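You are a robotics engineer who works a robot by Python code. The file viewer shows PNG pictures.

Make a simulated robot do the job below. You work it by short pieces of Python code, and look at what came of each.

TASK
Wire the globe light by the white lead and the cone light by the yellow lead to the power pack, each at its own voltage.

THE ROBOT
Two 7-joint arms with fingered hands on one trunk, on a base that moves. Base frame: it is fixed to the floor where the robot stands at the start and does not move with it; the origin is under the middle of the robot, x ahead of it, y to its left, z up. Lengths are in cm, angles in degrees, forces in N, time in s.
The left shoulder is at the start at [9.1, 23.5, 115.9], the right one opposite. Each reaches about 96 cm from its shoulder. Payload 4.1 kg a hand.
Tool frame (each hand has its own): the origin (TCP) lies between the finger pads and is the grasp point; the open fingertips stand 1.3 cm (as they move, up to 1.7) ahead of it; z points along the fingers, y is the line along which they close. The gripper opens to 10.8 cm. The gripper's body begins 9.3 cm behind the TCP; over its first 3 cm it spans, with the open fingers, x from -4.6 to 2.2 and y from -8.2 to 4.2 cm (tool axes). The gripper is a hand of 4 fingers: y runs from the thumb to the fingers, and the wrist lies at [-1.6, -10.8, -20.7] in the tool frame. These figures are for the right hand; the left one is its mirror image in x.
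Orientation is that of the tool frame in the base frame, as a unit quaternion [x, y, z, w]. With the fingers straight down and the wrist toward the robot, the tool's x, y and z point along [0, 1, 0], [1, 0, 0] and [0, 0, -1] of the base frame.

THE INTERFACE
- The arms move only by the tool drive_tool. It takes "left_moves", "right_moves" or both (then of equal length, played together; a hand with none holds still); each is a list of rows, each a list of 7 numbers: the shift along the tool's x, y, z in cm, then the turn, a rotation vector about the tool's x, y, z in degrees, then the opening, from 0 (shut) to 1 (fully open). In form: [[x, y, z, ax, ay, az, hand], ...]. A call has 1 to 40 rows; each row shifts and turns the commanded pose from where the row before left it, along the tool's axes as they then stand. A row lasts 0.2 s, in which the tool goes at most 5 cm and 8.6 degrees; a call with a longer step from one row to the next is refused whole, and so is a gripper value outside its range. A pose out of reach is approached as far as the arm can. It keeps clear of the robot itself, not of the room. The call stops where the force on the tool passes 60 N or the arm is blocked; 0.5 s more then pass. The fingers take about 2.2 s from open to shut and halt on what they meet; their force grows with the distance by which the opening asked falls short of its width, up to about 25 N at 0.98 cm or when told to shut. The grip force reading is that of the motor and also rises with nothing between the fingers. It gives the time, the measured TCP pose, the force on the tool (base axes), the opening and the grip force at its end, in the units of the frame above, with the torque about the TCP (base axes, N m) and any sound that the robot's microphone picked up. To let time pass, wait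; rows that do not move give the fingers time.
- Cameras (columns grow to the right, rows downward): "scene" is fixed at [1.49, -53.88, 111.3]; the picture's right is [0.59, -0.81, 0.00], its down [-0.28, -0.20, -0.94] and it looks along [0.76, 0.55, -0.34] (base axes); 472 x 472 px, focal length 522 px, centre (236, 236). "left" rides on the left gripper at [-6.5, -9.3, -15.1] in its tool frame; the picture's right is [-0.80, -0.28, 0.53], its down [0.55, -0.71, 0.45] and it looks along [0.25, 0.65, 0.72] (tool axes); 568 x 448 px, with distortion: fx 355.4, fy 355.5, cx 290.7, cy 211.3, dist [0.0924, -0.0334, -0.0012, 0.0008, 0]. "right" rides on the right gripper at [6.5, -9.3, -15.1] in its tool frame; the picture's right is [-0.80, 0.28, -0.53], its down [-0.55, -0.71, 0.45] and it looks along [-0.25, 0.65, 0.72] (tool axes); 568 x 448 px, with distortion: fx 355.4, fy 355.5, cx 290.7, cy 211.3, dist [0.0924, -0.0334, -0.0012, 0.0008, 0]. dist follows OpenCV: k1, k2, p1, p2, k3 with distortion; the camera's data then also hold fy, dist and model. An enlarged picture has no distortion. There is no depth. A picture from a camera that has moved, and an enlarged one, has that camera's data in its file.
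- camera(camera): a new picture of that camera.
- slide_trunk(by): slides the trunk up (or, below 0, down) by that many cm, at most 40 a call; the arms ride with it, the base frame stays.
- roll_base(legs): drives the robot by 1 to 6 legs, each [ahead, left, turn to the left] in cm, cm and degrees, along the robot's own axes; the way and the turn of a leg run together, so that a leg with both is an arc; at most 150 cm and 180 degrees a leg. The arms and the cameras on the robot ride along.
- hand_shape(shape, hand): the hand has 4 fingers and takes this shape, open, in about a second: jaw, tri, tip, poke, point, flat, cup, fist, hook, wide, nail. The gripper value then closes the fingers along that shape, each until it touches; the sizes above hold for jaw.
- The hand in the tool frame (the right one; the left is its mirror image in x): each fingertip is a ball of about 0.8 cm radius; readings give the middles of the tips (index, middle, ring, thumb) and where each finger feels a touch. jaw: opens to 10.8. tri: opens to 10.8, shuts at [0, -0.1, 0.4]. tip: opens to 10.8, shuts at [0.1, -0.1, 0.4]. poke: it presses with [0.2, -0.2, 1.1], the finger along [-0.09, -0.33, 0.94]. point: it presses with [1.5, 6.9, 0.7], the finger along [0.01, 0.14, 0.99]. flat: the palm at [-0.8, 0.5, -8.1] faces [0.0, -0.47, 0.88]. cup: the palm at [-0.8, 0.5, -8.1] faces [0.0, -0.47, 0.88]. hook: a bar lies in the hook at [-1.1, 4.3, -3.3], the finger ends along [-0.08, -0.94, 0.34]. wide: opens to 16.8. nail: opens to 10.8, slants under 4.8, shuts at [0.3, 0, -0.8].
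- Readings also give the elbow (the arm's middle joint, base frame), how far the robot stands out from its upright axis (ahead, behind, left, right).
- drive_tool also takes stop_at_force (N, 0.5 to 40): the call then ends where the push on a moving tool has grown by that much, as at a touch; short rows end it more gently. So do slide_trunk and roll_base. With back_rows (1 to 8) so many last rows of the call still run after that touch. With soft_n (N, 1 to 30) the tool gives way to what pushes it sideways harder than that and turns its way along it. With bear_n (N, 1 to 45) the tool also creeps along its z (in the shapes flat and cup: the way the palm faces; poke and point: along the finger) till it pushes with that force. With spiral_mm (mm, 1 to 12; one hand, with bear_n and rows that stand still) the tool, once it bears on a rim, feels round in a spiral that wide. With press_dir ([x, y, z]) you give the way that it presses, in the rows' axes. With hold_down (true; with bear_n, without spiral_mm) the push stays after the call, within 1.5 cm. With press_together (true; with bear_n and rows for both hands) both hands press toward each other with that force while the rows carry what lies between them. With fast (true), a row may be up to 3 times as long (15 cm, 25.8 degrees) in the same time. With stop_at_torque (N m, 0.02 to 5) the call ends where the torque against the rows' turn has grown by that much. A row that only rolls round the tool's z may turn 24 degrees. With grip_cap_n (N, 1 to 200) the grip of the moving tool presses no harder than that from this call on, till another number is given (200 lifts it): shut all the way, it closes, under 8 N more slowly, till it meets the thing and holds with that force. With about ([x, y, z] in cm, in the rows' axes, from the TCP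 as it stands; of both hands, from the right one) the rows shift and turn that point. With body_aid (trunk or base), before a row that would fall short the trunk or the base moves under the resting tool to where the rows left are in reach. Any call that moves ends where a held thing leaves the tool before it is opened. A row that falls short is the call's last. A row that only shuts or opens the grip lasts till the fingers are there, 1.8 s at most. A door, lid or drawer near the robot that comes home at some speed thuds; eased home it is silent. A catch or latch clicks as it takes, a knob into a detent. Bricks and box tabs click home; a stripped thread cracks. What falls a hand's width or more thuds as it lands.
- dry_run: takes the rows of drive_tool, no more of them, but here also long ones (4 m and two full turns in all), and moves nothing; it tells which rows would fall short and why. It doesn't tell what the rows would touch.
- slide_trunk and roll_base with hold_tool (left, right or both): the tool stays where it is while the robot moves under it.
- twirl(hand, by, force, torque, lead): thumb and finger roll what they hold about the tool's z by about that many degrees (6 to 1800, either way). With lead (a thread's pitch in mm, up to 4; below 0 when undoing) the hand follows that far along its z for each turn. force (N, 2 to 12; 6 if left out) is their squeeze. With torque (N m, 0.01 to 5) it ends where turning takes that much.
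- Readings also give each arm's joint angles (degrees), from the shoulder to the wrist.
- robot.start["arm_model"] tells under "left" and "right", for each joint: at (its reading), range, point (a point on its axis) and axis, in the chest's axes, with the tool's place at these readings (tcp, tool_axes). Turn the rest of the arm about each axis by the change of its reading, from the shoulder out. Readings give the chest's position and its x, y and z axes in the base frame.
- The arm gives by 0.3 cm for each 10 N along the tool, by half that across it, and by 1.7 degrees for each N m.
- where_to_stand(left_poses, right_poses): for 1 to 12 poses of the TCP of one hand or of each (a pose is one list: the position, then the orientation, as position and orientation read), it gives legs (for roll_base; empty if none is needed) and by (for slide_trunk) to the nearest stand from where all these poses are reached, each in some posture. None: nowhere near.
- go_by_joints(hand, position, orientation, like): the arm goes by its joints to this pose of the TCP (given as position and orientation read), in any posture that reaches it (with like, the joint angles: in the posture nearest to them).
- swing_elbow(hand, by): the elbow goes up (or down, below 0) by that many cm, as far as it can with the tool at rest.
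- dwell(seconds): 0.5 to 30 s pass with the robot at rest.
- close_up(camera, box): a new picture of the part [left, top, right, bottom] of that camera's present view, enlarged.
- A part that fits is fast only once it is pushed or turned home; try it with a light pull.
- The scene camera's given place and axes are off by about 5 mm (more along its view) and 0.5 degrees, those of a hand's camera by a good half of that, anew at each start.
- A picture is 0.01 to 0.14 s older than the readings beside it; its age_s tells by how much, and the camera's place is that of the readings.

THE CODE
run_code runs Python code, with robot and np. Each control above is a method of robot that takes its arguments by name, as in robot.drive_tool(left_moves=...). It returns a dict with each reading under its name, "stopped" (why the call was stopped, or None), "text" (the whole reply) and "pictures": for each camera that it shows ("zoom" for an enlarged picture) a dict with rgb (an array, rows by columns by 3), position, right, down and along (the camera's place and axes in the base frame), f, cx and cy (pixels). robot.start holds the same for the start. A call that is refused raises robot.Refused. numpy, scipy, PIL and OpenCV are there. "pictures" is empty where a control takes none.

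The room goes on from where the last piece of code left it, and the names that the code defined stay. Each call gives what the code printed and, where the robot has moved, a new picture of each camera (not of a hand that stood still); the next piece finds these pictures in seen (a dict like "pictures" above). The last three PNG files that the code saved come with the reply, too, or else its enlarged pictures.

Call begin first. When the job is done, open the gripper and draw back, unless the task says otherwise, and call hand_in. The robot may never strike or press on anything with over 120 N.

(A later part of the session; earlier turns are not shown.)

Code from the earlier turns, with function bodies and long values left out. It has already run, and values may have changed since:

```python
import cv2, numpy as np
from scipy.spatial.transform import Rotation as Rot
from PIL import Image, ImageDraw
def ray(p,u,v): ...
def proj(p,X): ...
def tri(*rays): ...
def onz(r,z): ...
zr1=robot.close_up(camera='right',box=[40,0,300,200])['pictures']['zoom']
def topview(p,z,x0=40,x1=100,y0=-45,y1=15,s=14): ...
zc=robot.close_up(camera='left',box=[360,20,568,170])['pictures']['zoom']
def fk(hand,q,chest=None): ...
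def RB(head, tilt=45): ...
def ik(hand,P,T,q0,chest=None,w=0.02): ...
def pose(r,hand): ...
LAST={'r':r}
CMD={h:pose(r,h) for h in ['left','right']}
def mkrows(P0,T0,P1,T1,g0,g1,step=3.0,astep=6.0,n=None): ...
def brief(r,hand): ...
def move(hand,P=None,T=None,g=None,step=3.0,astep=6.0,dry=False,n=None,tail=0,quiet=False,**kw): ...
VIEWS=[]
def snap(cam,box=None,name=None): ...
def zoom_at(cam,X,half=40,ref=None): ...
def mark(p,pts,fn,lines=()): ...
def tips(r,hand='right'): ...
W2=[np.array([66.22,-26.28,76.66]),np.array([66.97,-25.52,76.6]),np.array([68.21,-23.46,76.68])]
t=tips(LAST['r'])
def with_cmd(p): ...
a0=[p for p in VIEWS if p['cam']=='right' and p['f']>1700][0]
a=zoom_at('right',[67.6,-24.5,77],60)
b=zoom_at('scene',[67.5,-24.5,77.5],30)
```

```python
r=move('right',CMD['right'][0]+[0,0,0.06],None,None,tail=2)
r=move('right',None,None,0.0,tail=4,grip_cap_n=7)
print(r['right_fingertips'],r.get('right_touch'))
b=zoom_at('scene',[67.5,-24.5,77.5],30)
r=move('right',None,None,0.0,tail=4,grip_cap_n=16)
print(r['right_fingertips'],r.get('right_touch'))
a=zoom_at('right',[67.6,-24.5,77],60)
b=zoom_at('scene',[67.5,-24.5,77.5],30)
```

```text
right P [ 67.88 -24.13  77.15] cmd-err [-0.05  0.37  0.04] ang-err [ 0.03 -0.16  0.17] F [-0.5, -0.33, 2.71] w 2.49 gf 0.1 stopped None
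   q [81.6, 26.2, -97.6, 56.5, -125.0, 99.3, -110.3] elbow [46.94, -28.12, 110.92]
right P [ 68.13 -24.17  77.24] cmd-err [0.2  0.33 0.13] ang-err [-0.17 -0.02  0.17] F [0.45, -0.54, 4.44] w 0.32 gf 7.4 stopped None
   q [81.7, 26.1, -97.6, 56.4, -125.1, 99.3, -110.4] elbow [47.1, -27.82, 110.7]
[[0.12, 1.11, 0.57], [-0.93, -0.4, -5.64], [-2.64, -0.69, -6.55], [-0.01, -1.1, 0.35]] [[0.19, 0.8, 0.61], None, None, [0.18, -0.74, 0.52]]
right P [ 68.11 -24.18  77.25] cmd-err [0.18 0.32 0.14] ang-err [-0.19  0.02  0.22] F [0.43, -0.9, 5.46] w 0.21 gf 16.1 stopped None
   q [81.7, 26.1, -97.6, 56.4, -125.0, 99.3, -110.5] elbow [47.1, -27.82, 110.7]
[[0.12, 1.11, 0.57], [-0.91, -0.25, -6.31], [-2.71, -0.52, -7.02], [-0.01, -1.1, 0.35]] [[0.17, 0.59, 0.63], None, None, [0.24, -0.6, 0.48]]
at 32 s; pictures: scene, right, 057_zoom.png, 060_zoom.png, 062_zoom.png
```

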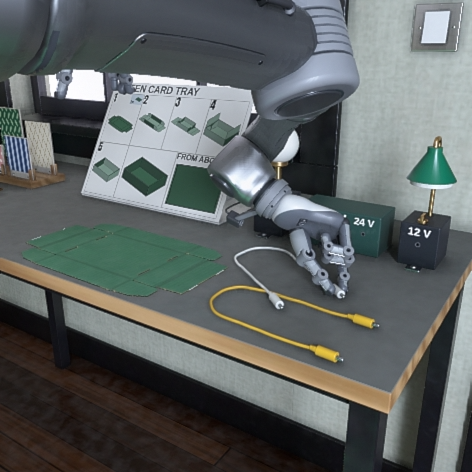

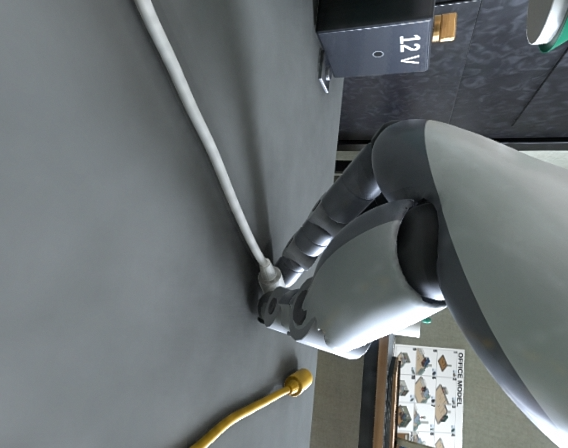

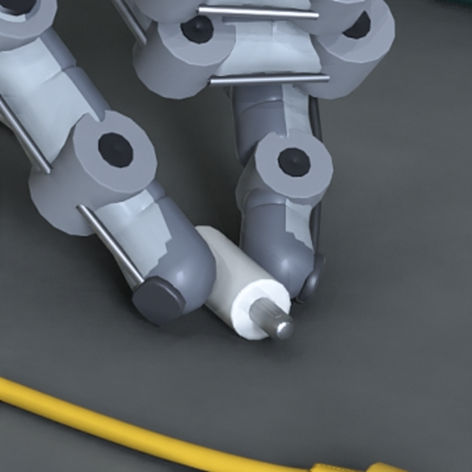

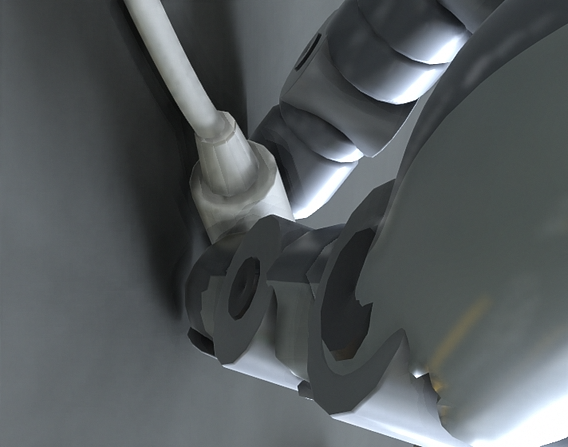

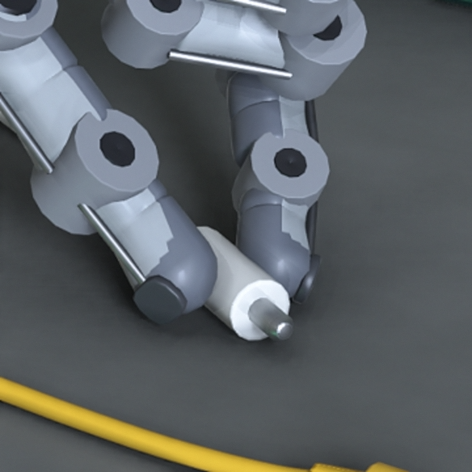

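```python
CMD['right']=(CMD['right'][0]+np.array([0.03,0.25,0]),CMD['right'][1])
r=move('right',CMD['right'][0]+[0,0,3],None,None,step=0.6,tail=2)
print(r['right_fingertips'],r.get('right_touch'))
a=zoom_at('right',[67.6,-24.5,80],60)
b=zoom_at('scene',[67.5,-24.5,80],30)
```

```text
right P [ 67.94 -24.13  80.06] cmd-err [-0.02  0.12 -0.05] ang-err [ 0.01 -0.04  0.25] F [0.02, -0.25, -0.22] w 0.15 gf 7.5 stopped None
   q [84.1, 28.2, -97.3, 59.6, -123.6, 101.1, -110.7] elbow [47.04, -28.71, 112.84]
[[0.13, 0.99, 0.52], [-0.91, -0.25, -6.31], [-2.71, -0.52, -7.02], [-0.01, -1.23, 0.45]] [[0.18, 0.49, 0.57], None, None, [0.27, -0.65, 0.55]]
at 34 s; pictures: scene, right, 066_zoom.png, 068_zoom.png
```

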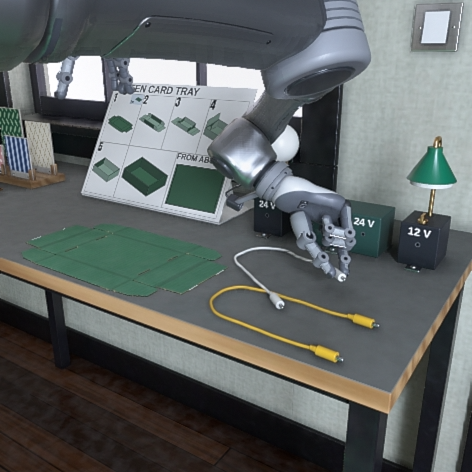

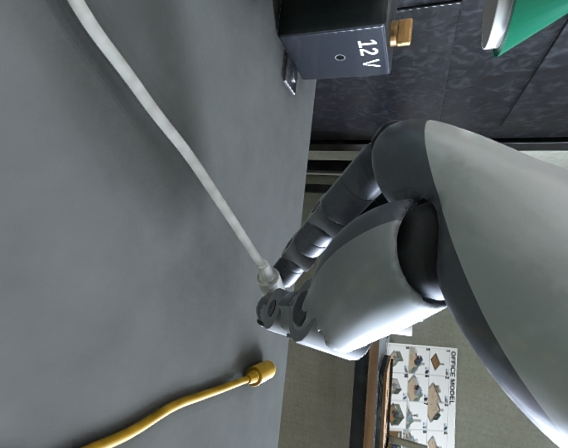

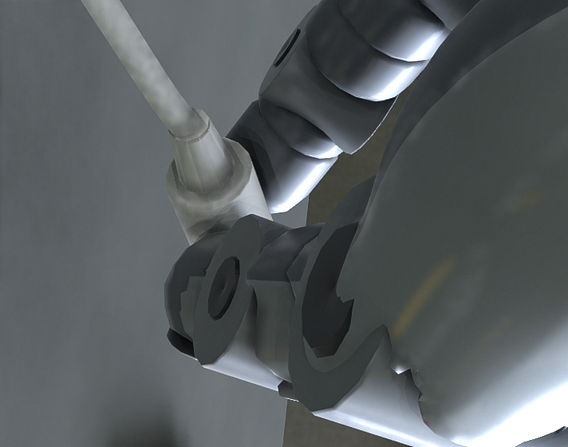

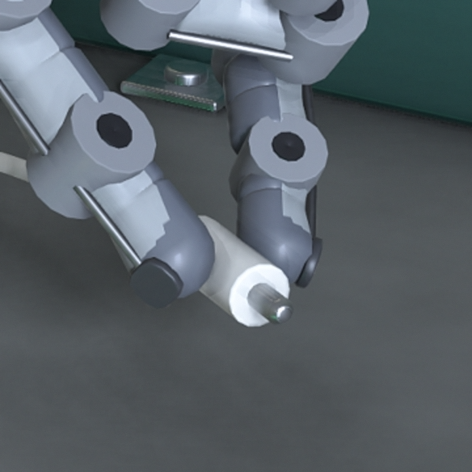

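```python
r=move('right',[68,-22,86],RB(-115),step=1.5,astep=4,quiet=True)
r=move('right',[71,-16,88],RB(-80),step=1.5,astep=4)
print(r['right_fingertips'],r.get('right_touch'))
```

```text
right P [ 70.93 -15.84  87.99] cmd-err [-0.07  0.16 -0.01] ang-err [-0.27  0.04  0.34] F [1.3, 0.1, 0.7] w 0.18 gf 7.1 stopped None
   q [95.6, 35.0, -100.0, 86.6, -132.6, 83.9, -124.5] elbow [46.51, -30.86, 121.44]
[[0.13, 0.99, 0.52], [-0.91, -0.25, -6.31], [-2.71, -0.52, -7.02], [0.03, -1.28, 0.26]] [[0.2, 0.53, 0.65], None, None, [0.19, -0.61, 0.48]]
at 38 s; pictures: scene, right
```

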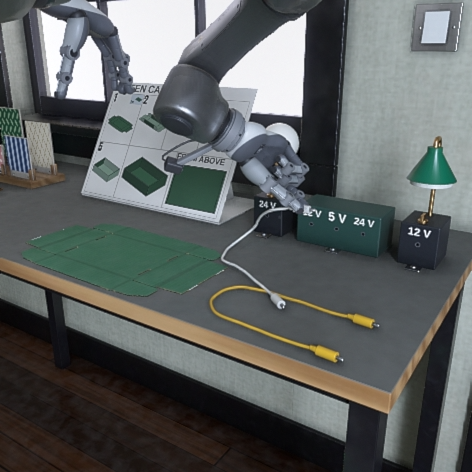

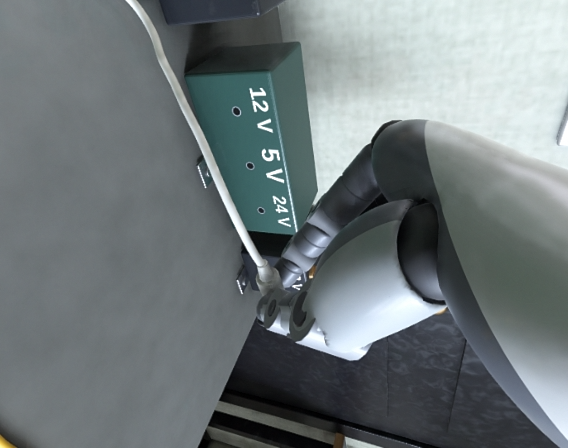

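```python
snap('right',[150,40,378,220])
r=move('right',[75,-8,87],RB(-40),step=1.5,astep=4,quiet=True)
snap('right');snap('scene')
r=move('right',[75.5,-2.5,82],RB(3),step=1.5,astep=4)
print(r['right_fingertips'],r.get('right_touch'))
```

```text
right P [75.36 -2.54 82.01] cmd-err [-0.14 -0.04  0.01] ang-err [-0.04  0.18  0.09] F [-0.4, 0.4, -0.6] w 0.37 gf 6.9 stopped None
   q [95.2, 37.3, -112.5, 81.2, -152.4, 3.3, -155.4] elbow [46.0, -32.6, 121.27]
[[0.13, 0.99, 0.52], [-0.91, -0.25, -6.31], [-2.71, -0.52, -7.02], [0.03, -1.28, 0.26]] [[0.23, 0.49, 0.59], None, None, [0.2, -0.67, 0.54]]
at 44 s; pictures: scene, right, 073_zoom.png
```

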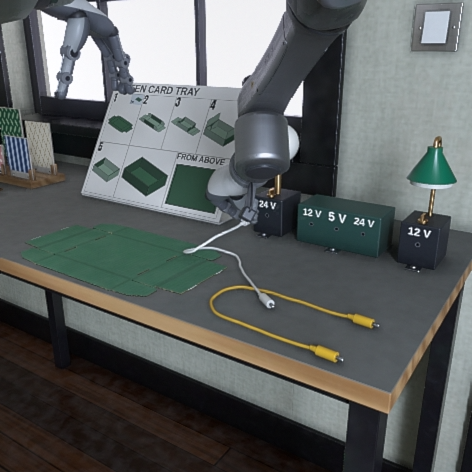

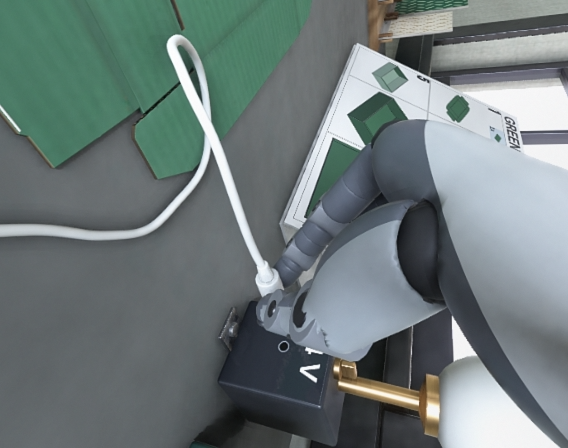

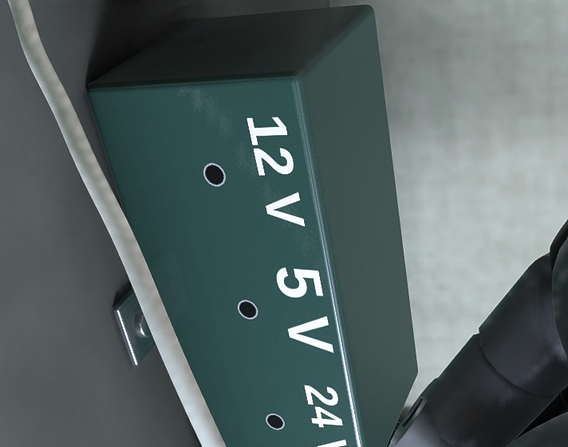

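```python
def LB(head,tilt=45):
    h=np.radians(head);t=np.radians(tilt)
    f=np.array([np.cos(h),np.sin(h),0]);up=np.array([0,0,1.])
    z=f*np.sin(t)-up*np.cos(t);y=-np.cross(up,f);x=np.cross(y,z)
    return np.stack([x,y,z],1)
snap('right',[230,280,344,370])
snap('left')
r=robot.hand_shape(shape='tip',hand='left');LAST['r']=r
r=move('left',None,None,0.12)
ql=np.array(r['left_joint angles'])
for P,T in [([70,18,93],LB(-30)),([66,15,100],LB(-30,20))]:
    q,e=ik('left',np.array(P),T,ql);print(q,e,fk('left',q)[2][3],fk('left',q)[2][5])
move('left',[70,18,93],LB(-30),dry=True)
```

```text
left P [ 56.99  13.23 104.97] cmd-err [-0.21  0.03  0.1 ] ang-err [-0.    0.16 -0.  ] F [0.11, -0.02, -0.05] w 1.14 gf 0.0 stopped None
   q [75.6, 58.0, -54.8, 135.5, 62.3, -98.9, 87.5] elbow [39.2, 47.55, 116.37]
[ 58.22  60.34 -61.46  78.73 -46.56  51.53  50.7 ] 6.033978962179401e-05 [ 34.95  50.96 108.58] [ 63.73  34.12 108.78]
[ 69.96  55.5  -47.77  94.69 115.36 -76.22 -74.71] 0.0005457212471997395 [ 39.31  47.02 113.67] [ 66.6   27.16 120.  ]
every row is in reach
left fingertips at the last pose, as now bent (base frame): [[69.3, 16.7, 92.6], [67.4, 19.9, 97.3], [68.2, 19.9, 99.2], [70.7, 19.2, 92.8]]
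at 48 s; pictures: scene, left, 079_zoom.png
```

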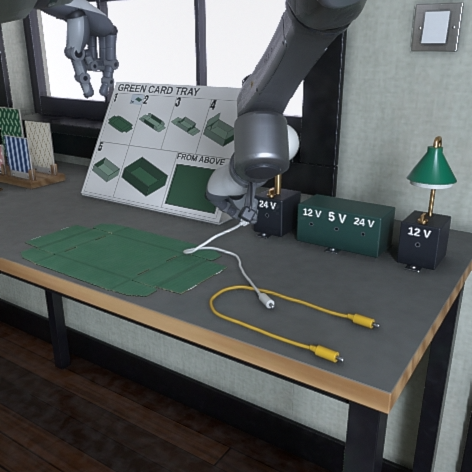

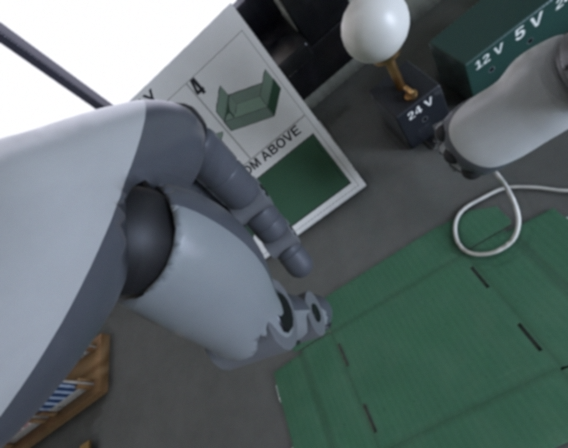

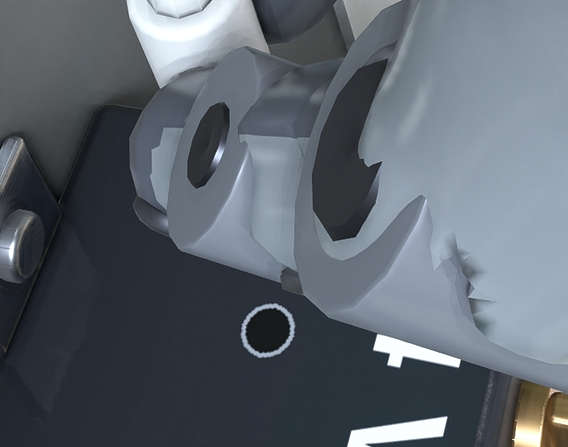

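```python
r=move('left',[71,19,93],LB(-30),step=2.5,astep=5,stop_at_force=10)
zl=zoom_at('left',[79.5,-2.3,81],45)
```

```text
left P [70.84 19.04 93.  ] cmd-err [-0.16  0.04  0.  ] ang-err [-0.19 -0.12  0.08] F [0.4, -0.1, -0.6] w 1.14 gf 0.2 stopped None
   q [61.0, 64.1, -55.1, 97.6, 121.2, -47.8, -105.5] elbow [34.13, 51.86, 111.85]
at 56 s; pictures: scene, left, 087_zoom.png
```

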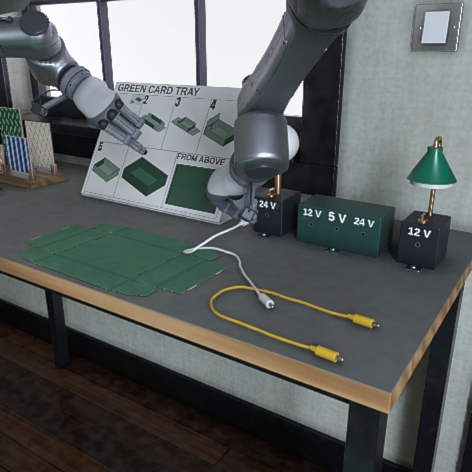

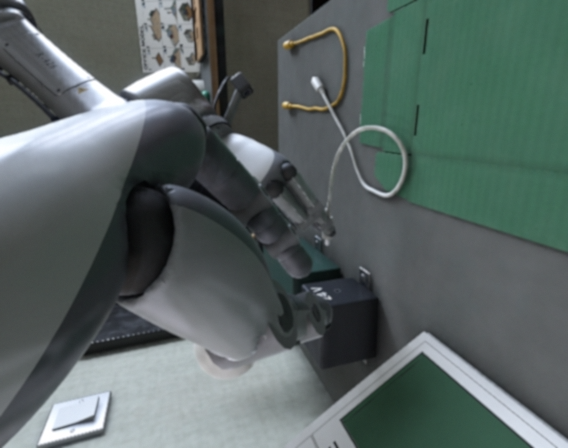

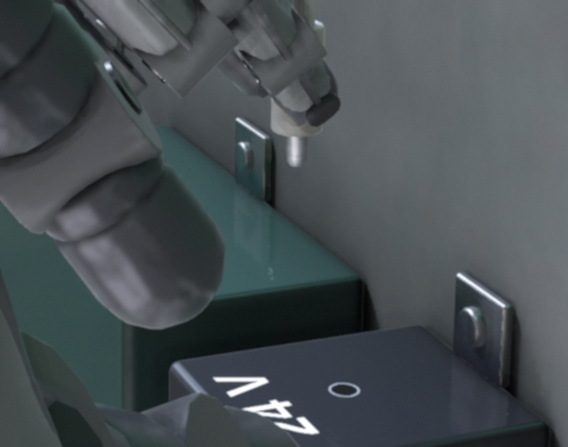

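```python
zr_g=[p for p in VIEWS if p['cam']=='right' and p['f']>1000][-1]
zr_p=[p for p in VIEWS if p['cam']=='right' and 800<p['f']<1000][-1]
print(zr_g['f'],zr_p['f'])
print('globe R,R0',tri(ray(zr_g,268,330),ray(zr1,69.5,80.5)))
print('globe R,L',tri(ray(zr_g,268,330),ray(zl,344,389.5)))
print('globe L,L0',tri(ray(zc,184,289),ray(zl,344,389.5)))
print('globe all',tri(ray(zr_g,268,330),ray(zr1,69.5,80.5),ray(zl,344,389.5),ray(zc,184,289)))
for n,u,w in [('p12',(214,174.5),(206,170.5)),('p5',(248,309.5),(272,214)),('p24',(275,421.5),(335,256.5))]:
    print(n,tri(ray(zr_p,*u),ray(zr1,*w)))
P,T=CMD['right']
tip=P+T@np.array([-1.45,-0.08,2.23]);print(tip,proj(zl,tip))
```

```text
1779.5 894.3
globe R,R0 (array([82.73, -2.31, 80.47]), [0.14, 0.14])
globe R,L (array([84.06, -1.71, 79.68]), [0.31, 0.31])
globe L,L0 (array([84.75, -2.93, 78.75]), [0.06, 0.06])
globe all (array([83.77, -1.99, 79.76]), [0.32, 0.42, 0.52, 0.69])
p12 (array([ 83.63, -11.31,  80.05]), [0.02, 0.02])
p5 (array([ 83.85, -16.23,  80.09]), [0.02, 0.02])
p24 (array([ 84.09, -21.17,  80.06]), [0.04, 0.04])
[78.1  -2.44 81.45] [267.4  172.89]
at 56 s; pictures: none, as the robot has not moved
```

```python
N=np.array([np.cos(np.radians(2.9)),np.sin(np.radians(2.9)),0]);LAT=np.array([-N[1],N[0],0]);UP=np.array([0,0,1.])
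SG=np.array([83.2,-1.9,80.1])
TIP=np.array([-1.45,-0.08,2.23])
T=RB(2.9)
r=move('right',SG-2.2*N-T@TIP,T,step=1.0,stop_at_force=3)
zr=zoom_at('right',SG-2.5*N,50)
r=move('left',[72,13,88],LB(-25),step=2.5,astep=5,stop_at_force=6)
zA=zoom_at('left',SG-2.0*N,40)
```

```text
right P [78.29 -2.22 80.58] cmd-err [-0.11 -0.16 -0.07] ang-err [-0.1   0.18  0.04] F [-0.1, -0.6, -0.6] w 0.39 gf 7.3 stopped None
   q [93.6, 32.7, -114.5, 72.0, -153.4, -1.6, -153.3] elbow [46.8, -29.94, 119.94]
left P [71.83 13.08 87.73] cmd-err [-0.17  0.08 -0.27] ang-err [-0.02  0.07 -0.27] F [0.0, -0.5, 0.2] w 1.14 gf 0.0 stopped None
   q [62.5, 57.9, -63.9, 99.5, 108.9, -35.5, -93.3] elbow [36.92, 49.26, 109.65]
at 62 s; pictures: scene, right, left, 091_zoom.png, 094_zoom.png
```

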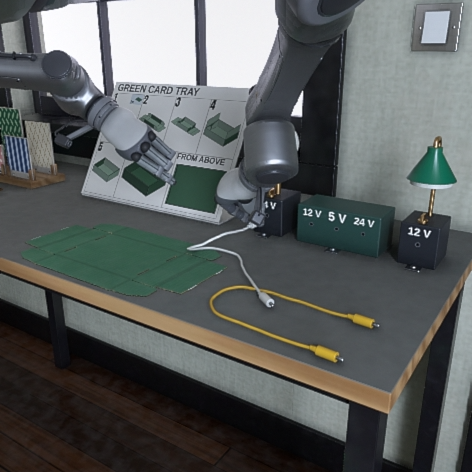

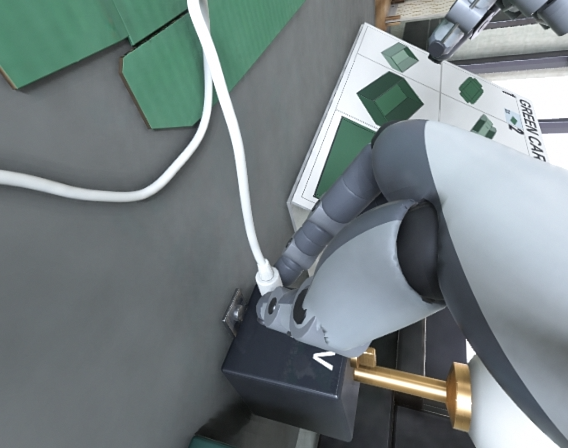

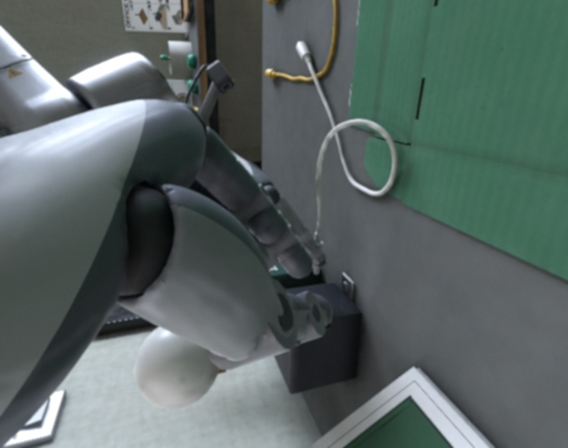

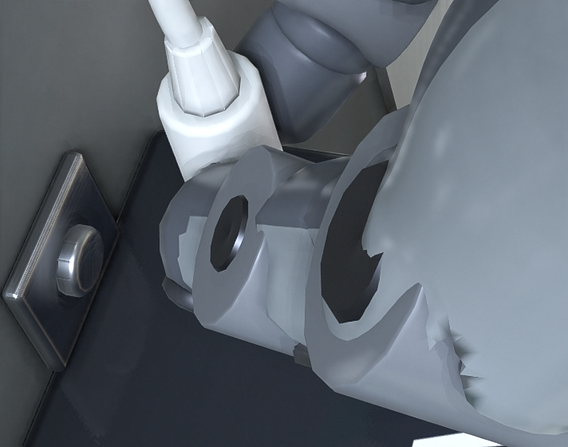

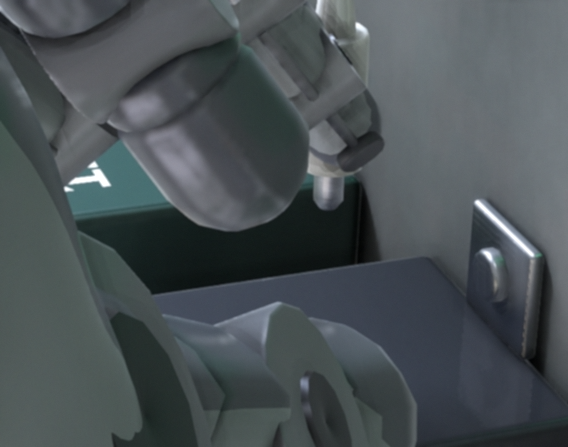

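```python
CAMT={'left':dict(pos=np.array([-6.5,-9.3,-15.1]),right=np.array([-0.798,-0.2825,0.5323]),down=np.array([0.5485,-0.7063,0.4475]),along=np.array([0.2496,0.6491,0.7186])),
      'right':dict(pos=np.array([6.5,-9.3,-15.1]),right=np.array([-0.798,0.2825,-0.5323]),down=np.array([-0.5485,-0.7063,0.4475]),along=np.array([-0.2496,0.6491,0.7186]))}
def lookpose(hand,cpos,target,Tref,px=(400,215)):
    c=CAMT[hand];d=c['along']+(px[0]-290.7)/355.4*c['right']+(px[1]-211.3)/355.4*c['down'];d/=np.linalg.norm(d)
    w=np.array(target,float)-cpos;w/=np.linalg.norm(w)
    a=Tref@d;ax=np.cross(a,w);ang=np.arctan2(np.linalg.norm(ax),a@w)
    T=Rot.from_rotvec(ax/np.linalg.norm(ax)*ang).as_matrix()@Tref
    return np.array(cpos,float)-T@c['pos'],T
PA,TA=lookpose('left',np.array([65,27,92.]),SG-N,LB(-25))
PB,TB=lookpose('left',np.array([68,22,108.]),SG-N,LB(-25))
for P,T in [(PA,TA),(PB,TB)]:
    print(P,T[:,2],P+T@np.array([1.6,-10.8,-20.7]))
r=move('left',PA,TA,step=2.5,astep=5,stop_at_force=6)
zA=zoom_at('left',SG-2.0*N,38)
```

```text
[76.89 12.34 91.46] [ 0.78 -0.38 -0.5 ] [ 65.33  30.04 101.48]
[78.74  9.01 99.48] [ 0.64 -0.14 -0.75] [ 70.4   21.2  117.63]
left P [76.66 12.36 91.25] cmd-err [-0.23  0.02 -0.21] ang-err [-0.11  0.24  0.01] F [0.1, 0.0, -0.5] w 1.14 gf 0.0 stopped None
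   q [54.8, 54.1, -52.8, 95.1, 114.0, -26.2, -105.3] elbow [36.01, 48.67, 105.15]
at 66 s; pictures: scene, left, 098_zoom.png
```

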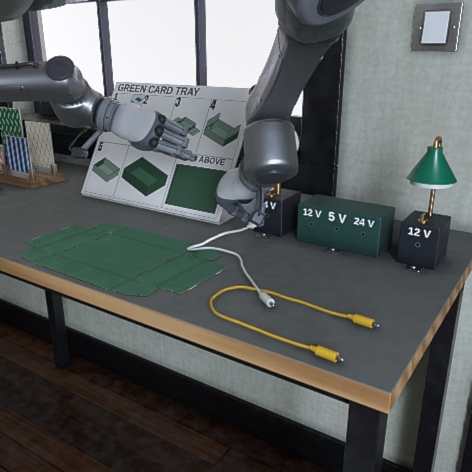

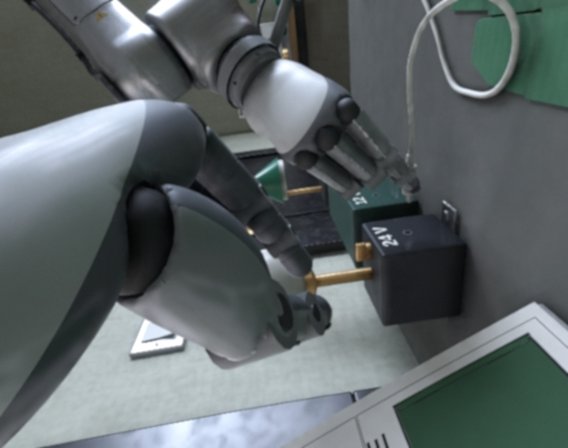

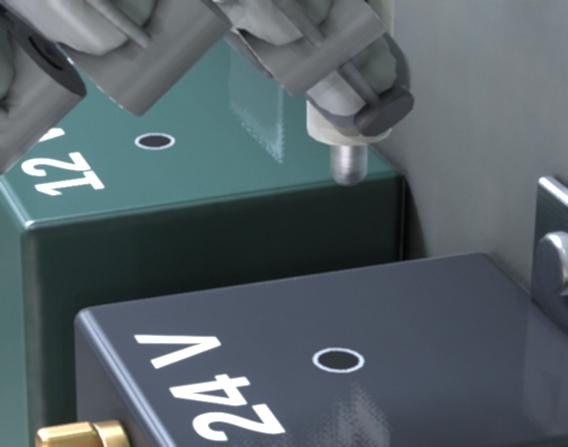

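```python
PB,TB=lookpose('left',np.array([68,20,112.]),SG-N,LB(-25));print(PB)
r=move('left',PB,TB,step=2.5,astep=5,stop_at_force=6)
zB=zoom_at('left',SG-2.0*N,38)
```

```text
[ 78.62   8.05 101.94]
left P [ 78.51   7.98 102.01] cmd-err [-0.11 -0.07  0.07] ang-err [-0.02  0.3  -0.19] F [0.1, 0.6, 0.6] w 1.14 gf 0.0 stopped None
   q [86.8, 48.5, -71.3, 86.2, 103.5, -52.3, -74.4] elbow [43.37, 39.81, 120.94]
at 71 s; pictures: scene, left, 102_zoom.png
```

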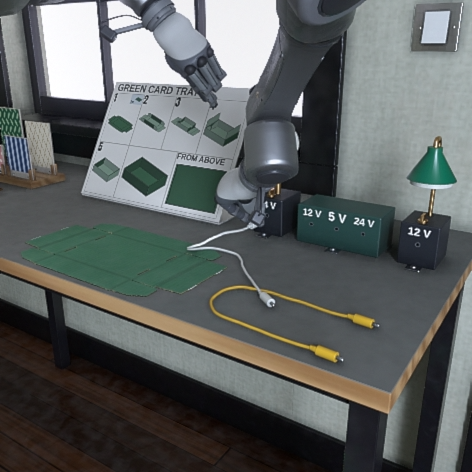

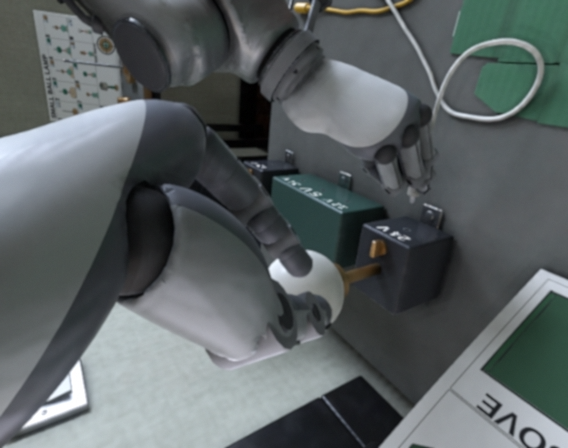

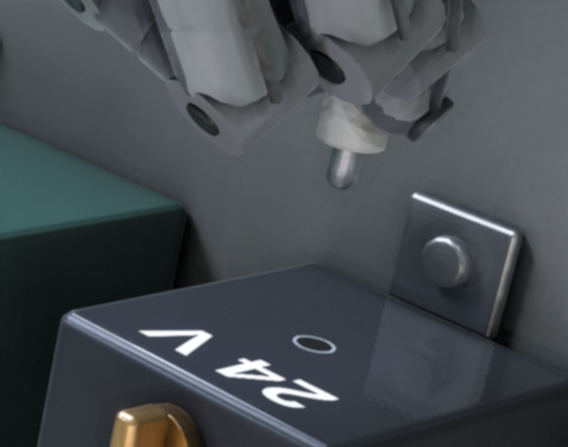

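```python
def rel(views):
    # views: (pic, tip px, hole px)
    t,e1=tri(*[ray(p,*a) for p,a,b in views]);h,e2=tri(*[ray(p,*b) for p,a,b in views])
    d=h-t;print('tip',t,e1,'hole',h,e2,' hole-tip N,LAT,UP',np.array([d@N,d@LAT,d@UP]));return d
d=rel([(zA,(349,168),(338.5,360)),(zB,(342.5,175),(314,344.5))])
def crop(p,c,half,fn=None,s=5,grid=10):
    x0,y0=int(c[0]-half),int(c[1]-half)
    im=Image.fromarray(np.array(p['rgb']).astype(np.uint8)).crop((x0,y0,x0+2*half,y0+2*half)).resize((2*half*s,2*half*s),Image.BICUBIC)
    d=ImageDraw.Draw(im)
    for x in range((x0//grid+1)*grid,x0+2*half,grid):
        d.text(((x-x0+.5)*s-8,0),str(x),fill=(255,255,0))
        for y in range((y0//grid+1)*grid,y0+2*half,grid):
            d.ellipse([(x-x0+.5)*s-1,(y-y0+.5)*s-1,(x-x0+.5)*s+1,(y-y0+.5)*s+1],fill=(255,0,0))
    for y in range((y0//grid+1)*grid,y0+2*half,grid): d.text((0,(y-y0+.5)*s-5),str(y),fill=(255,255,0))
    if fn: im.save(fn)
    return im
crop(zA,(350,110),90,'a.png',4);crop(zB,(350,140),60,'b.png',6);crop(zr,(215,100),100,'c.png',4)
```

```text
tip [80.18 -1.68 79.27] [0.03, 0.03] hole [83.39 -1.15 79.49] [0.01, 0.01]  hole-tip N,LAT,UP [3.24 0.38 0.22]
at 71 s; pictures: a.png, b.png, c.png
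```

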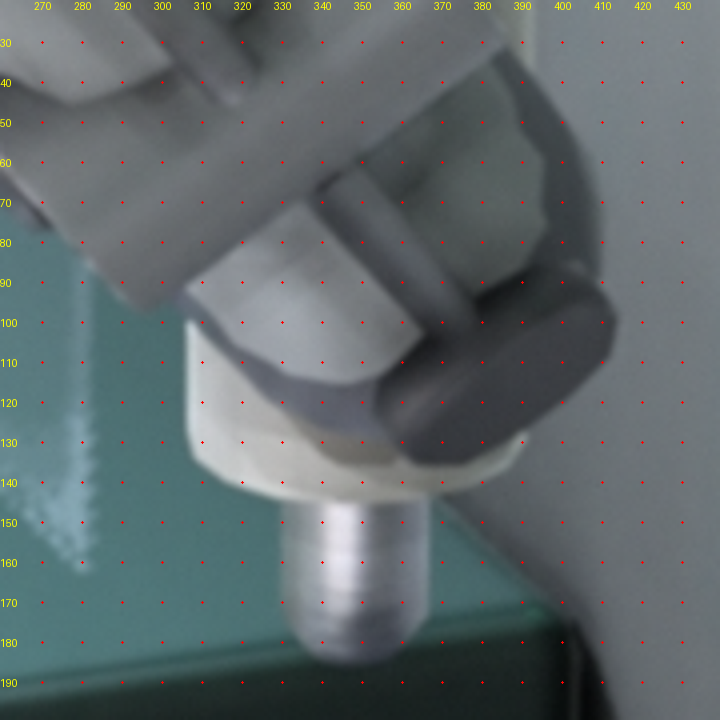

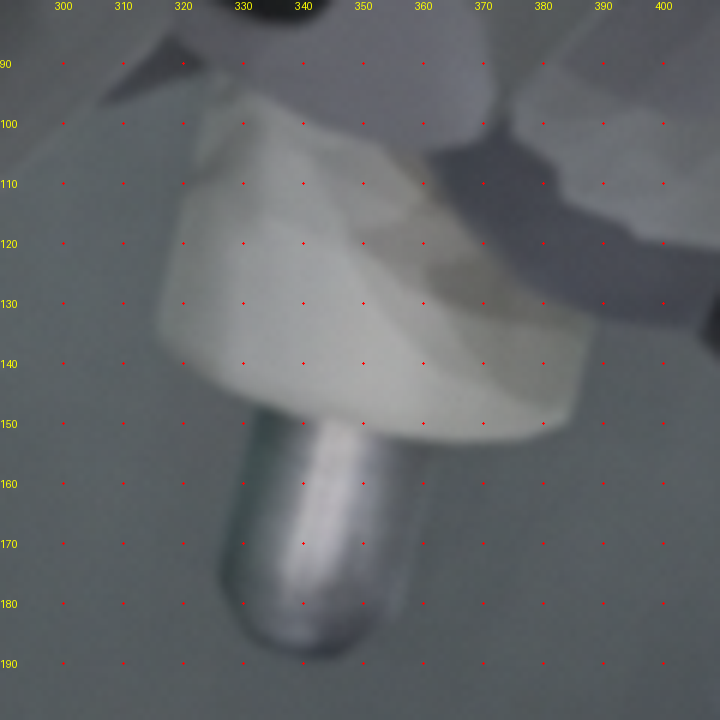

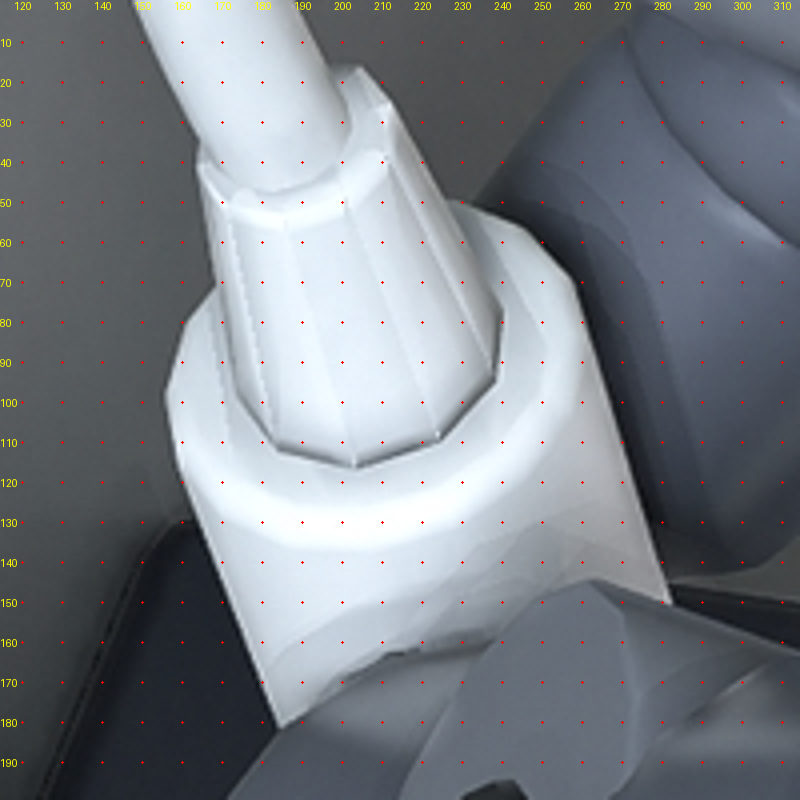

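```python
def axisdir(lines):
    M=[]
    for p,a,b in lines:
        n=np.cross(ray(p,*a)[1],ray(p,*b)[1]);n/=np.linalg.norm(n)
        w=np.hypot(a[0]-b[0],a[1]-b[1]);M.append(n*w)
        print('  plane normal',n,'angle of N out of plane',round(float(np.degrees(np.arcsin(n@N))),1))
    M=np.array(M);d=np.linalg.svd(M)[2][-1];d*=np.sign(d@N)
    print('dir',d,'yaw',np.degrees(np.arctan2(d[1],d[0])),'pitch',np.degrees(np.arcsin(d[2])),'res px',M@d)
    return d
dd=axisdir([(zr,(159,116),(184,181)),(zr,(258,70),(282,150)),(zA,(350,25),(348.5,168)),(zB,(324,95),(315.5,134)),(zB,(350.3,138),(341.5,175))])
print('plug dia',86/zA['f']*((np.array([79,-1.7,79.3])-zA['position'])@zA['along']),'pin',36.5/zA['f']*((np.array([80,-1.7,79.3])-zA['position'])@zA['along']),'ring',52/zA['f']*((np.array([83.4,-1.2,79.5])-zA['position'])@zA['along']))
```

```text
plane normal [ 0.   -0.61 -0.79] angle of N out of plane -1.7
  plane normal [-0.01 -0.53 -0.85] angle of N out of plane -1.8
  plane normal [ 0.04 -0.38  0.92] angle of N out of plane 1.3
  plane normal [ 0.05 -0.81  0.58] angle of N out of plane 0.5
  plane normal [ 0.04 -0.82  0.56] angle of N out of plane -0.2
dir [ 1.    0.04 -0.03] yaw 2.1135346908011203 pitch -1.6666196822621782 res px [ 0.07  0.01  0.08  0.09 -0.35]
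plug dia 1.3334464115881262 pin 0.5740022661647686 ring 0.8456211407061517
at 71 s; pictures: none, as the robot has not moved
```

```python
TIPB=np.array([-1.0,-0.08,1.85])
def rot_to(a,b):
    ax=np.cross(a,b);s=np.linalg.norm(ax)
    return Rot.from_rotvec(ax/s*np.arctan2(s,a@b)).as_matrix()
def nudge(n=0,l=0,u=0,R=None,**kw):
    P,T=CMD['right'];c=P+T@TIPB+n*N+l*LAT+u*UP
    T2=T if R is None else R@T
    kw.setdefault('step',0.5);kw.setdefault('tail',2)
    return move('right',c-T2@TIPB,T2,**kw)
r=nudge(2.4,0.38,0.22,rot_to(dd,N),stop_at_force=3)
zB=zoom_at('left',SG-0.8*N,38)
r=move('left',PA,TA,step=3,astep=6,quiet=True)
zA=zoom_at('left',SG-0.8*N,38)
crop(zB,(300,250),90,'b.png',4);crop(zA,(330,250),90,'a.png',4)
```

```text
right P [80.68 -1.7  80.84] cmd-err [-0.08 -0.11  0.03] ang-err [ 0.06  0.11 -0.04] F [0.24, 0.12, 0.19] w 0.15 gf 7.1 stopped None
   q [92.6, 30.2, -114.3, 66.1, -154.9, -4.3, -153.0] elbow [47.14, -28.7, 118.94]
at 76 s; pictures: scene, right, left, b.png, a.png
```

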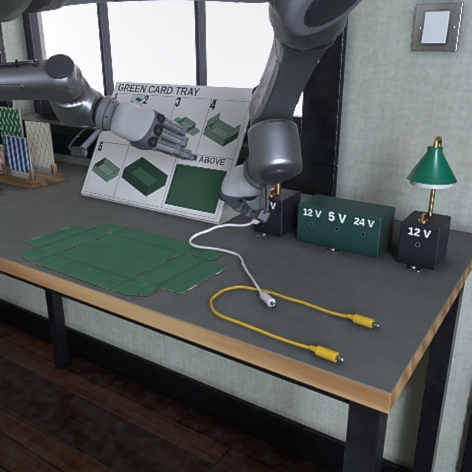

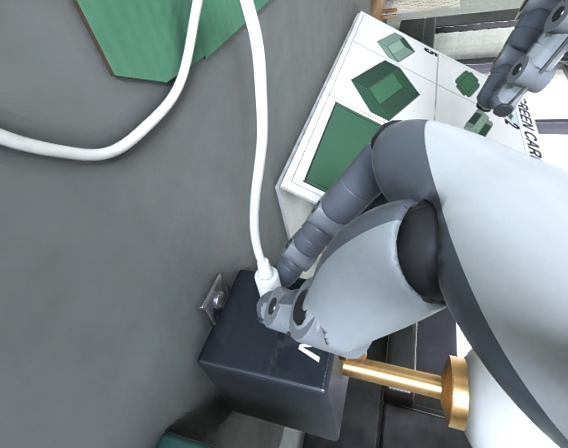

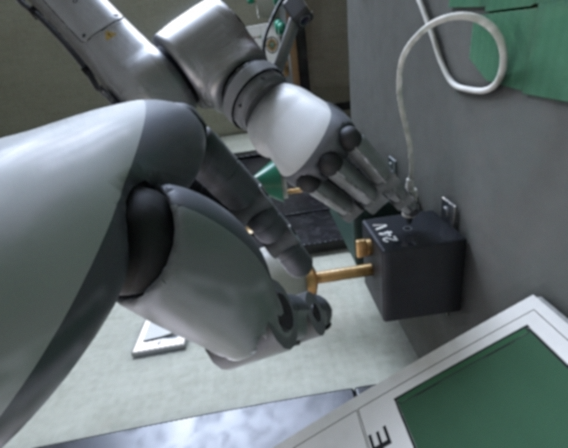

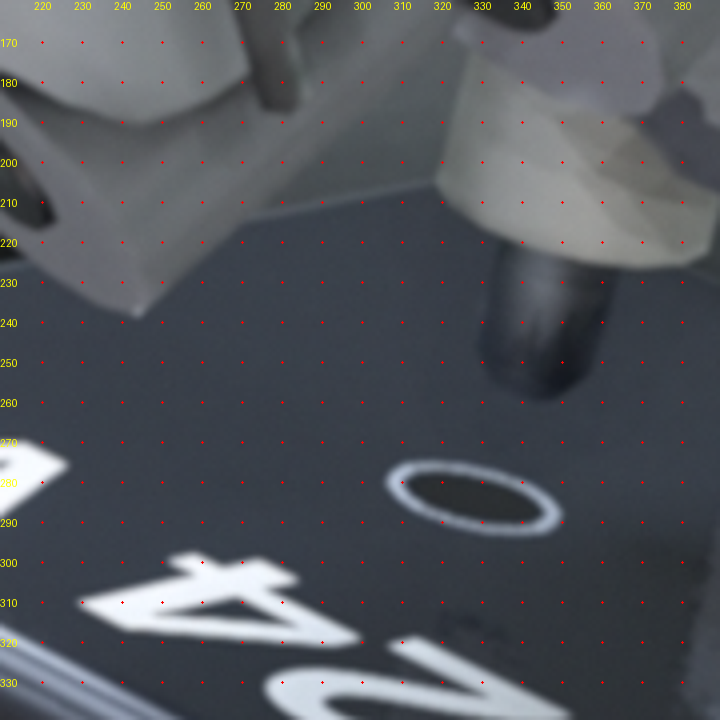

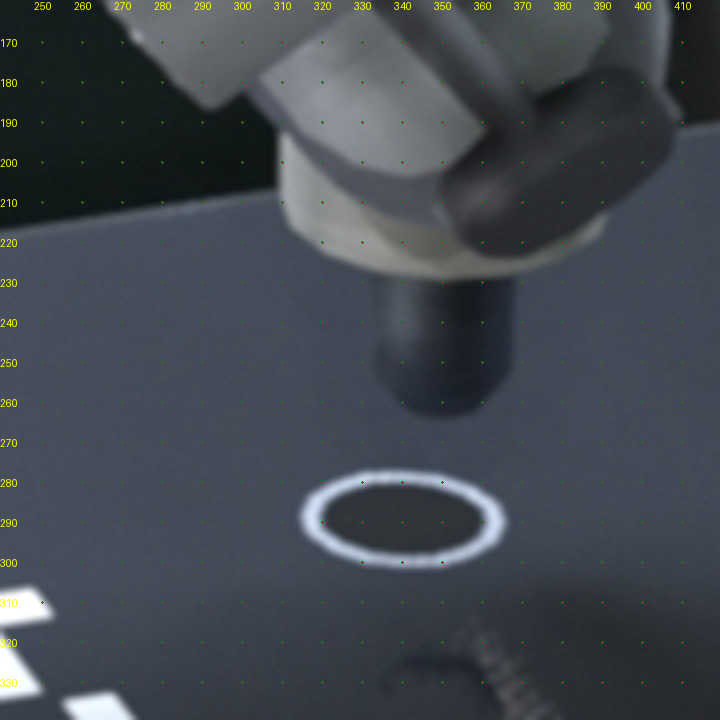

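```python
d=rel([(zA,(350.3,246.5),(340.3,289.2)),(zB,(343.5,245),(328,284))])
```

```text
tip [82.59 -1.2  79.31] [0.01, 0.01] hole [83.39 -1.21 79.43] [0.02, 0.02]  hole-tip N,LAT,UP [ 0.8  -0.05  0.12]
at 76 s; pictures: none, as the robot has not moved
```

```python
def feed(total,stepn=0.15,fmax=6):
    s=0
    while s<total-1e-6:
        r=nudge(stepn,0,0,tail=3,quiet=True);s+=stepn
        F=np.array(r.get('right_mean force',r['right_force']))
        snd=[(k,r[k]) for k in r if 'sound' in k or 'hear' in k]
        print(round(s,2),'F',np.array([F@N,F@LAT,F@UP]),'gf',r['right_gripper_force'],r.get('right_touch'),snd,r['stopped'])
        if -F@N>fmax or r['stopped']: break
    return r
r=nudge(0.3,-0.05,0.12)
zA=zoom_at('left',SG-0.8*N,38);crop(zA,(330,250),90,'a.png',4)
r=feed(0.75,fmax=3)
zA2=zoom_at('left',SG-0.8*N,38);crop(zA2,(330,250),90,'b.png',4)
print(r['text'])
```

```text
right P [80.98 -1.61 80.98] cmd-err [-0.08  0.02  0.05] ang-err [ 0.06  0.11 -0.04] F [0.17, 0.02, 0.18] w 0.11 gf 7.8 stopped None
   q [93.0, 29.8, -115.0, 65.2, -154.8, -5.1, -152.2] elbow [47.35, -28.62, 119.23]
0.15 F [ 0.04 -0.09  0.13] gf 7.1 [[0.29, 0.67, 0.73], None, None, [0.2, -0.5, 0.49]] [] None
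0.3 F [-0.29 -0.38  0.19] gf 7.3 [[0.3, 0.59, 0.72], None, None, [0.24, -0.51, 0.49]] [] None
0.45 F [-1.95 -0.68  0.21] gf 7.3 [[0.34, 0.48, 0.61], None, None, [0.31, -0.51, 0.58]] [] None
0.6 F [-1.76 -0.47  0.53] gf 0.0 None [] None
right P [81.65 -1.64 80.96] cmd-err [-0.16 -0.05  0.03] ang-err [ 0.06  0.11 -0.04] F [0.1, -0.4, -0.7] w 0.0 gf 16.3 stopped stopped in row 1 (right hand): the held thing left the tool; the commanded pose is now the measured one
   q [93.1, 28.9, -115.6, 63.4, -155.0, -6.3, -151.4] elbow [47.42, -27.61, 118.68]
0.75 F [ 0.08 -0.4  -0.7 ] gf 16.3 None [] stopped in row 1 (right hand): the held thing left the tool; the commanded pose is now the measured one
clock: 83.2
left_position: [76.86, 12.52, 91.35]
left_orientation: [0.856, -0.12, 0.479, 0.153]
left_force: [-0.2, 0.4, 0.2]
left_torque: [0.04, 0.0, -0.01]
left_gripper_width: 1.14
left_gripper_force: 0.0
left_shape: tip
left_fingertips: [[-0.1, 1.46, 0.45], [0.89, -0.4, -5.07], [2.72, -0.8, -6.05], [-0.03, -1.45, 0.3]]
left_joint angles: [54.7, 54.2, -52.7, 94.8, 114.6, -26.4, -106.5]
left_elbow: [36.02, 48.93, 105.54]
right_position: [81.65, -1.64, 80.96]
right_orientation: [-0.029, 0.918, 0.013, 0.395]
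right_force: [0.1, -0.4, -0.7]
right_torque: [0.03, 0.03, 0.03]
right_gripper_width: 0.0
right_gripper_force: 16.3
right_shape: tip
right_fingertips: [[0.18, 0.38, 0.39], [-0.87, -0.39, -5.68], [-2.72, -0.81, -6.51], [0.09, -0.59, 0.23]]
right_joint angles: [93.1, 28.9, -115.6, 63.4, -155.0, -6.3, -151.4]
right_elbow: [47.42, -27.61, 118.68]
right joints allow a turn about the tool's z of: [40.0, -40.0]
trunk travel left (down, up): [-65.2, 28.8]
robot x, y, heading: [0.04, 0.25, 0.1]
stands out: [83.3, 28.9, 56.8, 36.2]
chest position: [0.51, 0.15, 114.45]
chest axes: [[1.0, 0.0, -0.0052], [0.0, 1.0, -0.0009], [0.0052, 0.0009, 1.0]]
stopped in row 1 (right hand): the held thing left the tool; the commanded pose is now the measured one
at 83 s; pictures: scene, right, a.png, b.png
```

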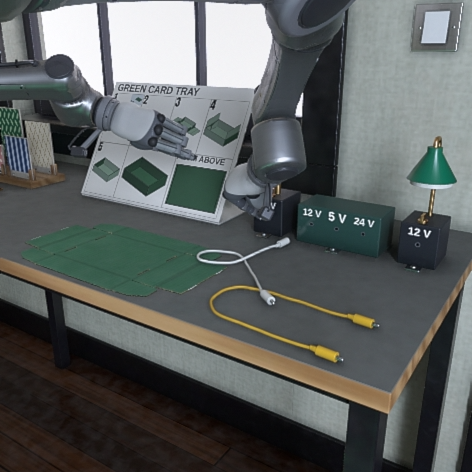

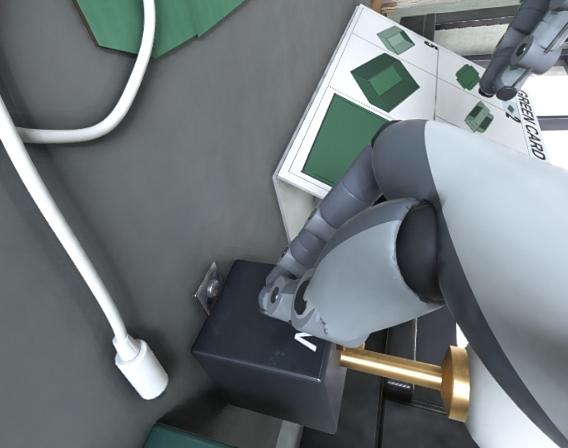

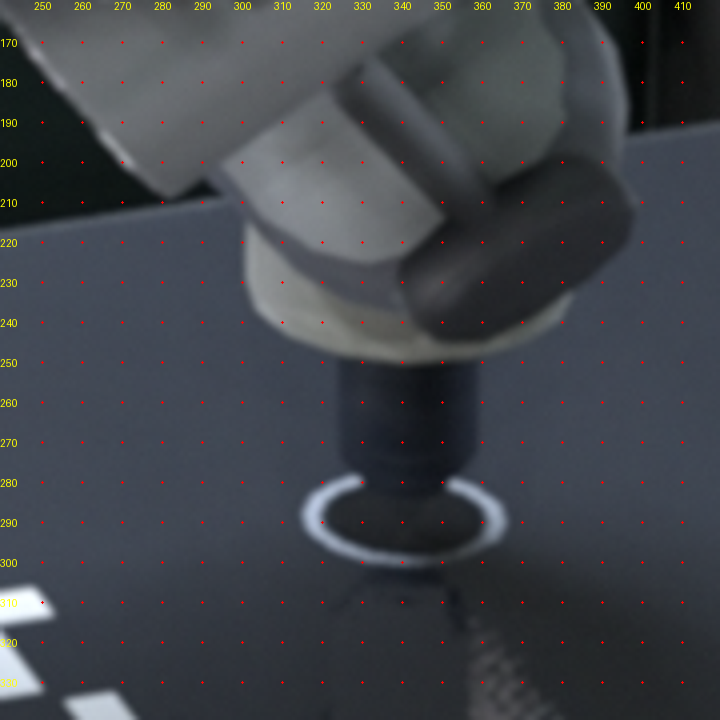

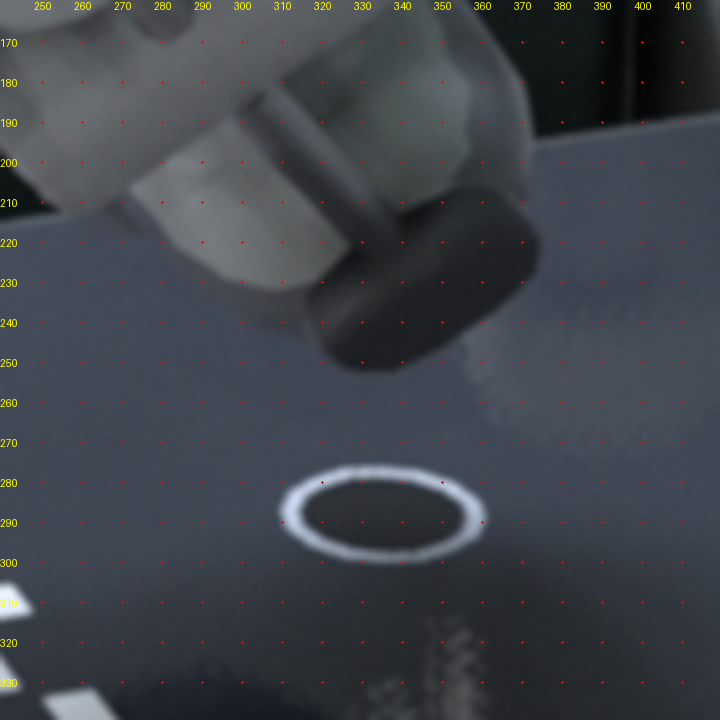

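```python
r=move('right',[74,-3,88],RB(2.9,30),0.2,step=2)
r=robot.hand_shape(shape='nail',hand='right');LAST['r']=r
r=move('right',None,None,0.13,tail=2)
print(r['right_fingertips'])
r=move('left',[68,22,98],LB(-30),quiet=True)
r=move('right',[68,-10,90],RB(-110,20),step=2,astep=6)
t=tips(r)
b=zoom_at('scene',(t[0]+t[3])/2+[0,0,1],28);mark(b,[t[0],t[3]],'b.png')
a=zoom_at('right',(t[0]+t[3])/2,50);mark(a,[t[0],t[3]],'a.png')
c=zoom_at('left',(t[0]+t[3])/2,40);mark(c,[t[0],t[3]],'c.png')
```

```text
right P [74.09 -2.9  87.94] cmd-err [ 0.09  0.1  -0.06] ang-err [-0.04 -0.38 -0.07] F [-0.2, -0.5, 0.9] w 1.92 gf 0.0 stopped None
   q [113.4, 28.6, -135.9, 76.5, -142.7, -17.1, -134.4] elbow [44.67, -24.36, 131.34]
right P [74.12 -2.89 87.9 ] cmd-err [ 0.12  0.11 -0.1 ] ang-err [ 0.1  -0.16 -0.15] F [-0.18, -0.23, 0.03] w 1.44 gf 0.0 stopped None
   q [113.4, 28.6, -136.0, 76.4, -142.7, -17.2, -134.3] elbow [44.56, -24.55, 131.49]
[[0.25, 1.43, -0.68], [-0.93, -0.38, -5.1], [-2.7, -0.76, -6.04], [0.16, -1.61, -0.88]]
right P [ 67.97 -10.16  90.1 ] cmd-err [-0.03 -0.16  0.1 ] ang-err [-0.22 -0.19 -0.06] F [-0.3, -0.1, 0.6] w 1.43 gf 0.0 stopped None
   q [113.5, 26.2, -123.7, 78.4, -93.5, 67.2, -92.4] elbow [44.84, -22.56, 131.79]
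at 94 s; pictures: scene, right, left, b.png, a.png, c.png
```

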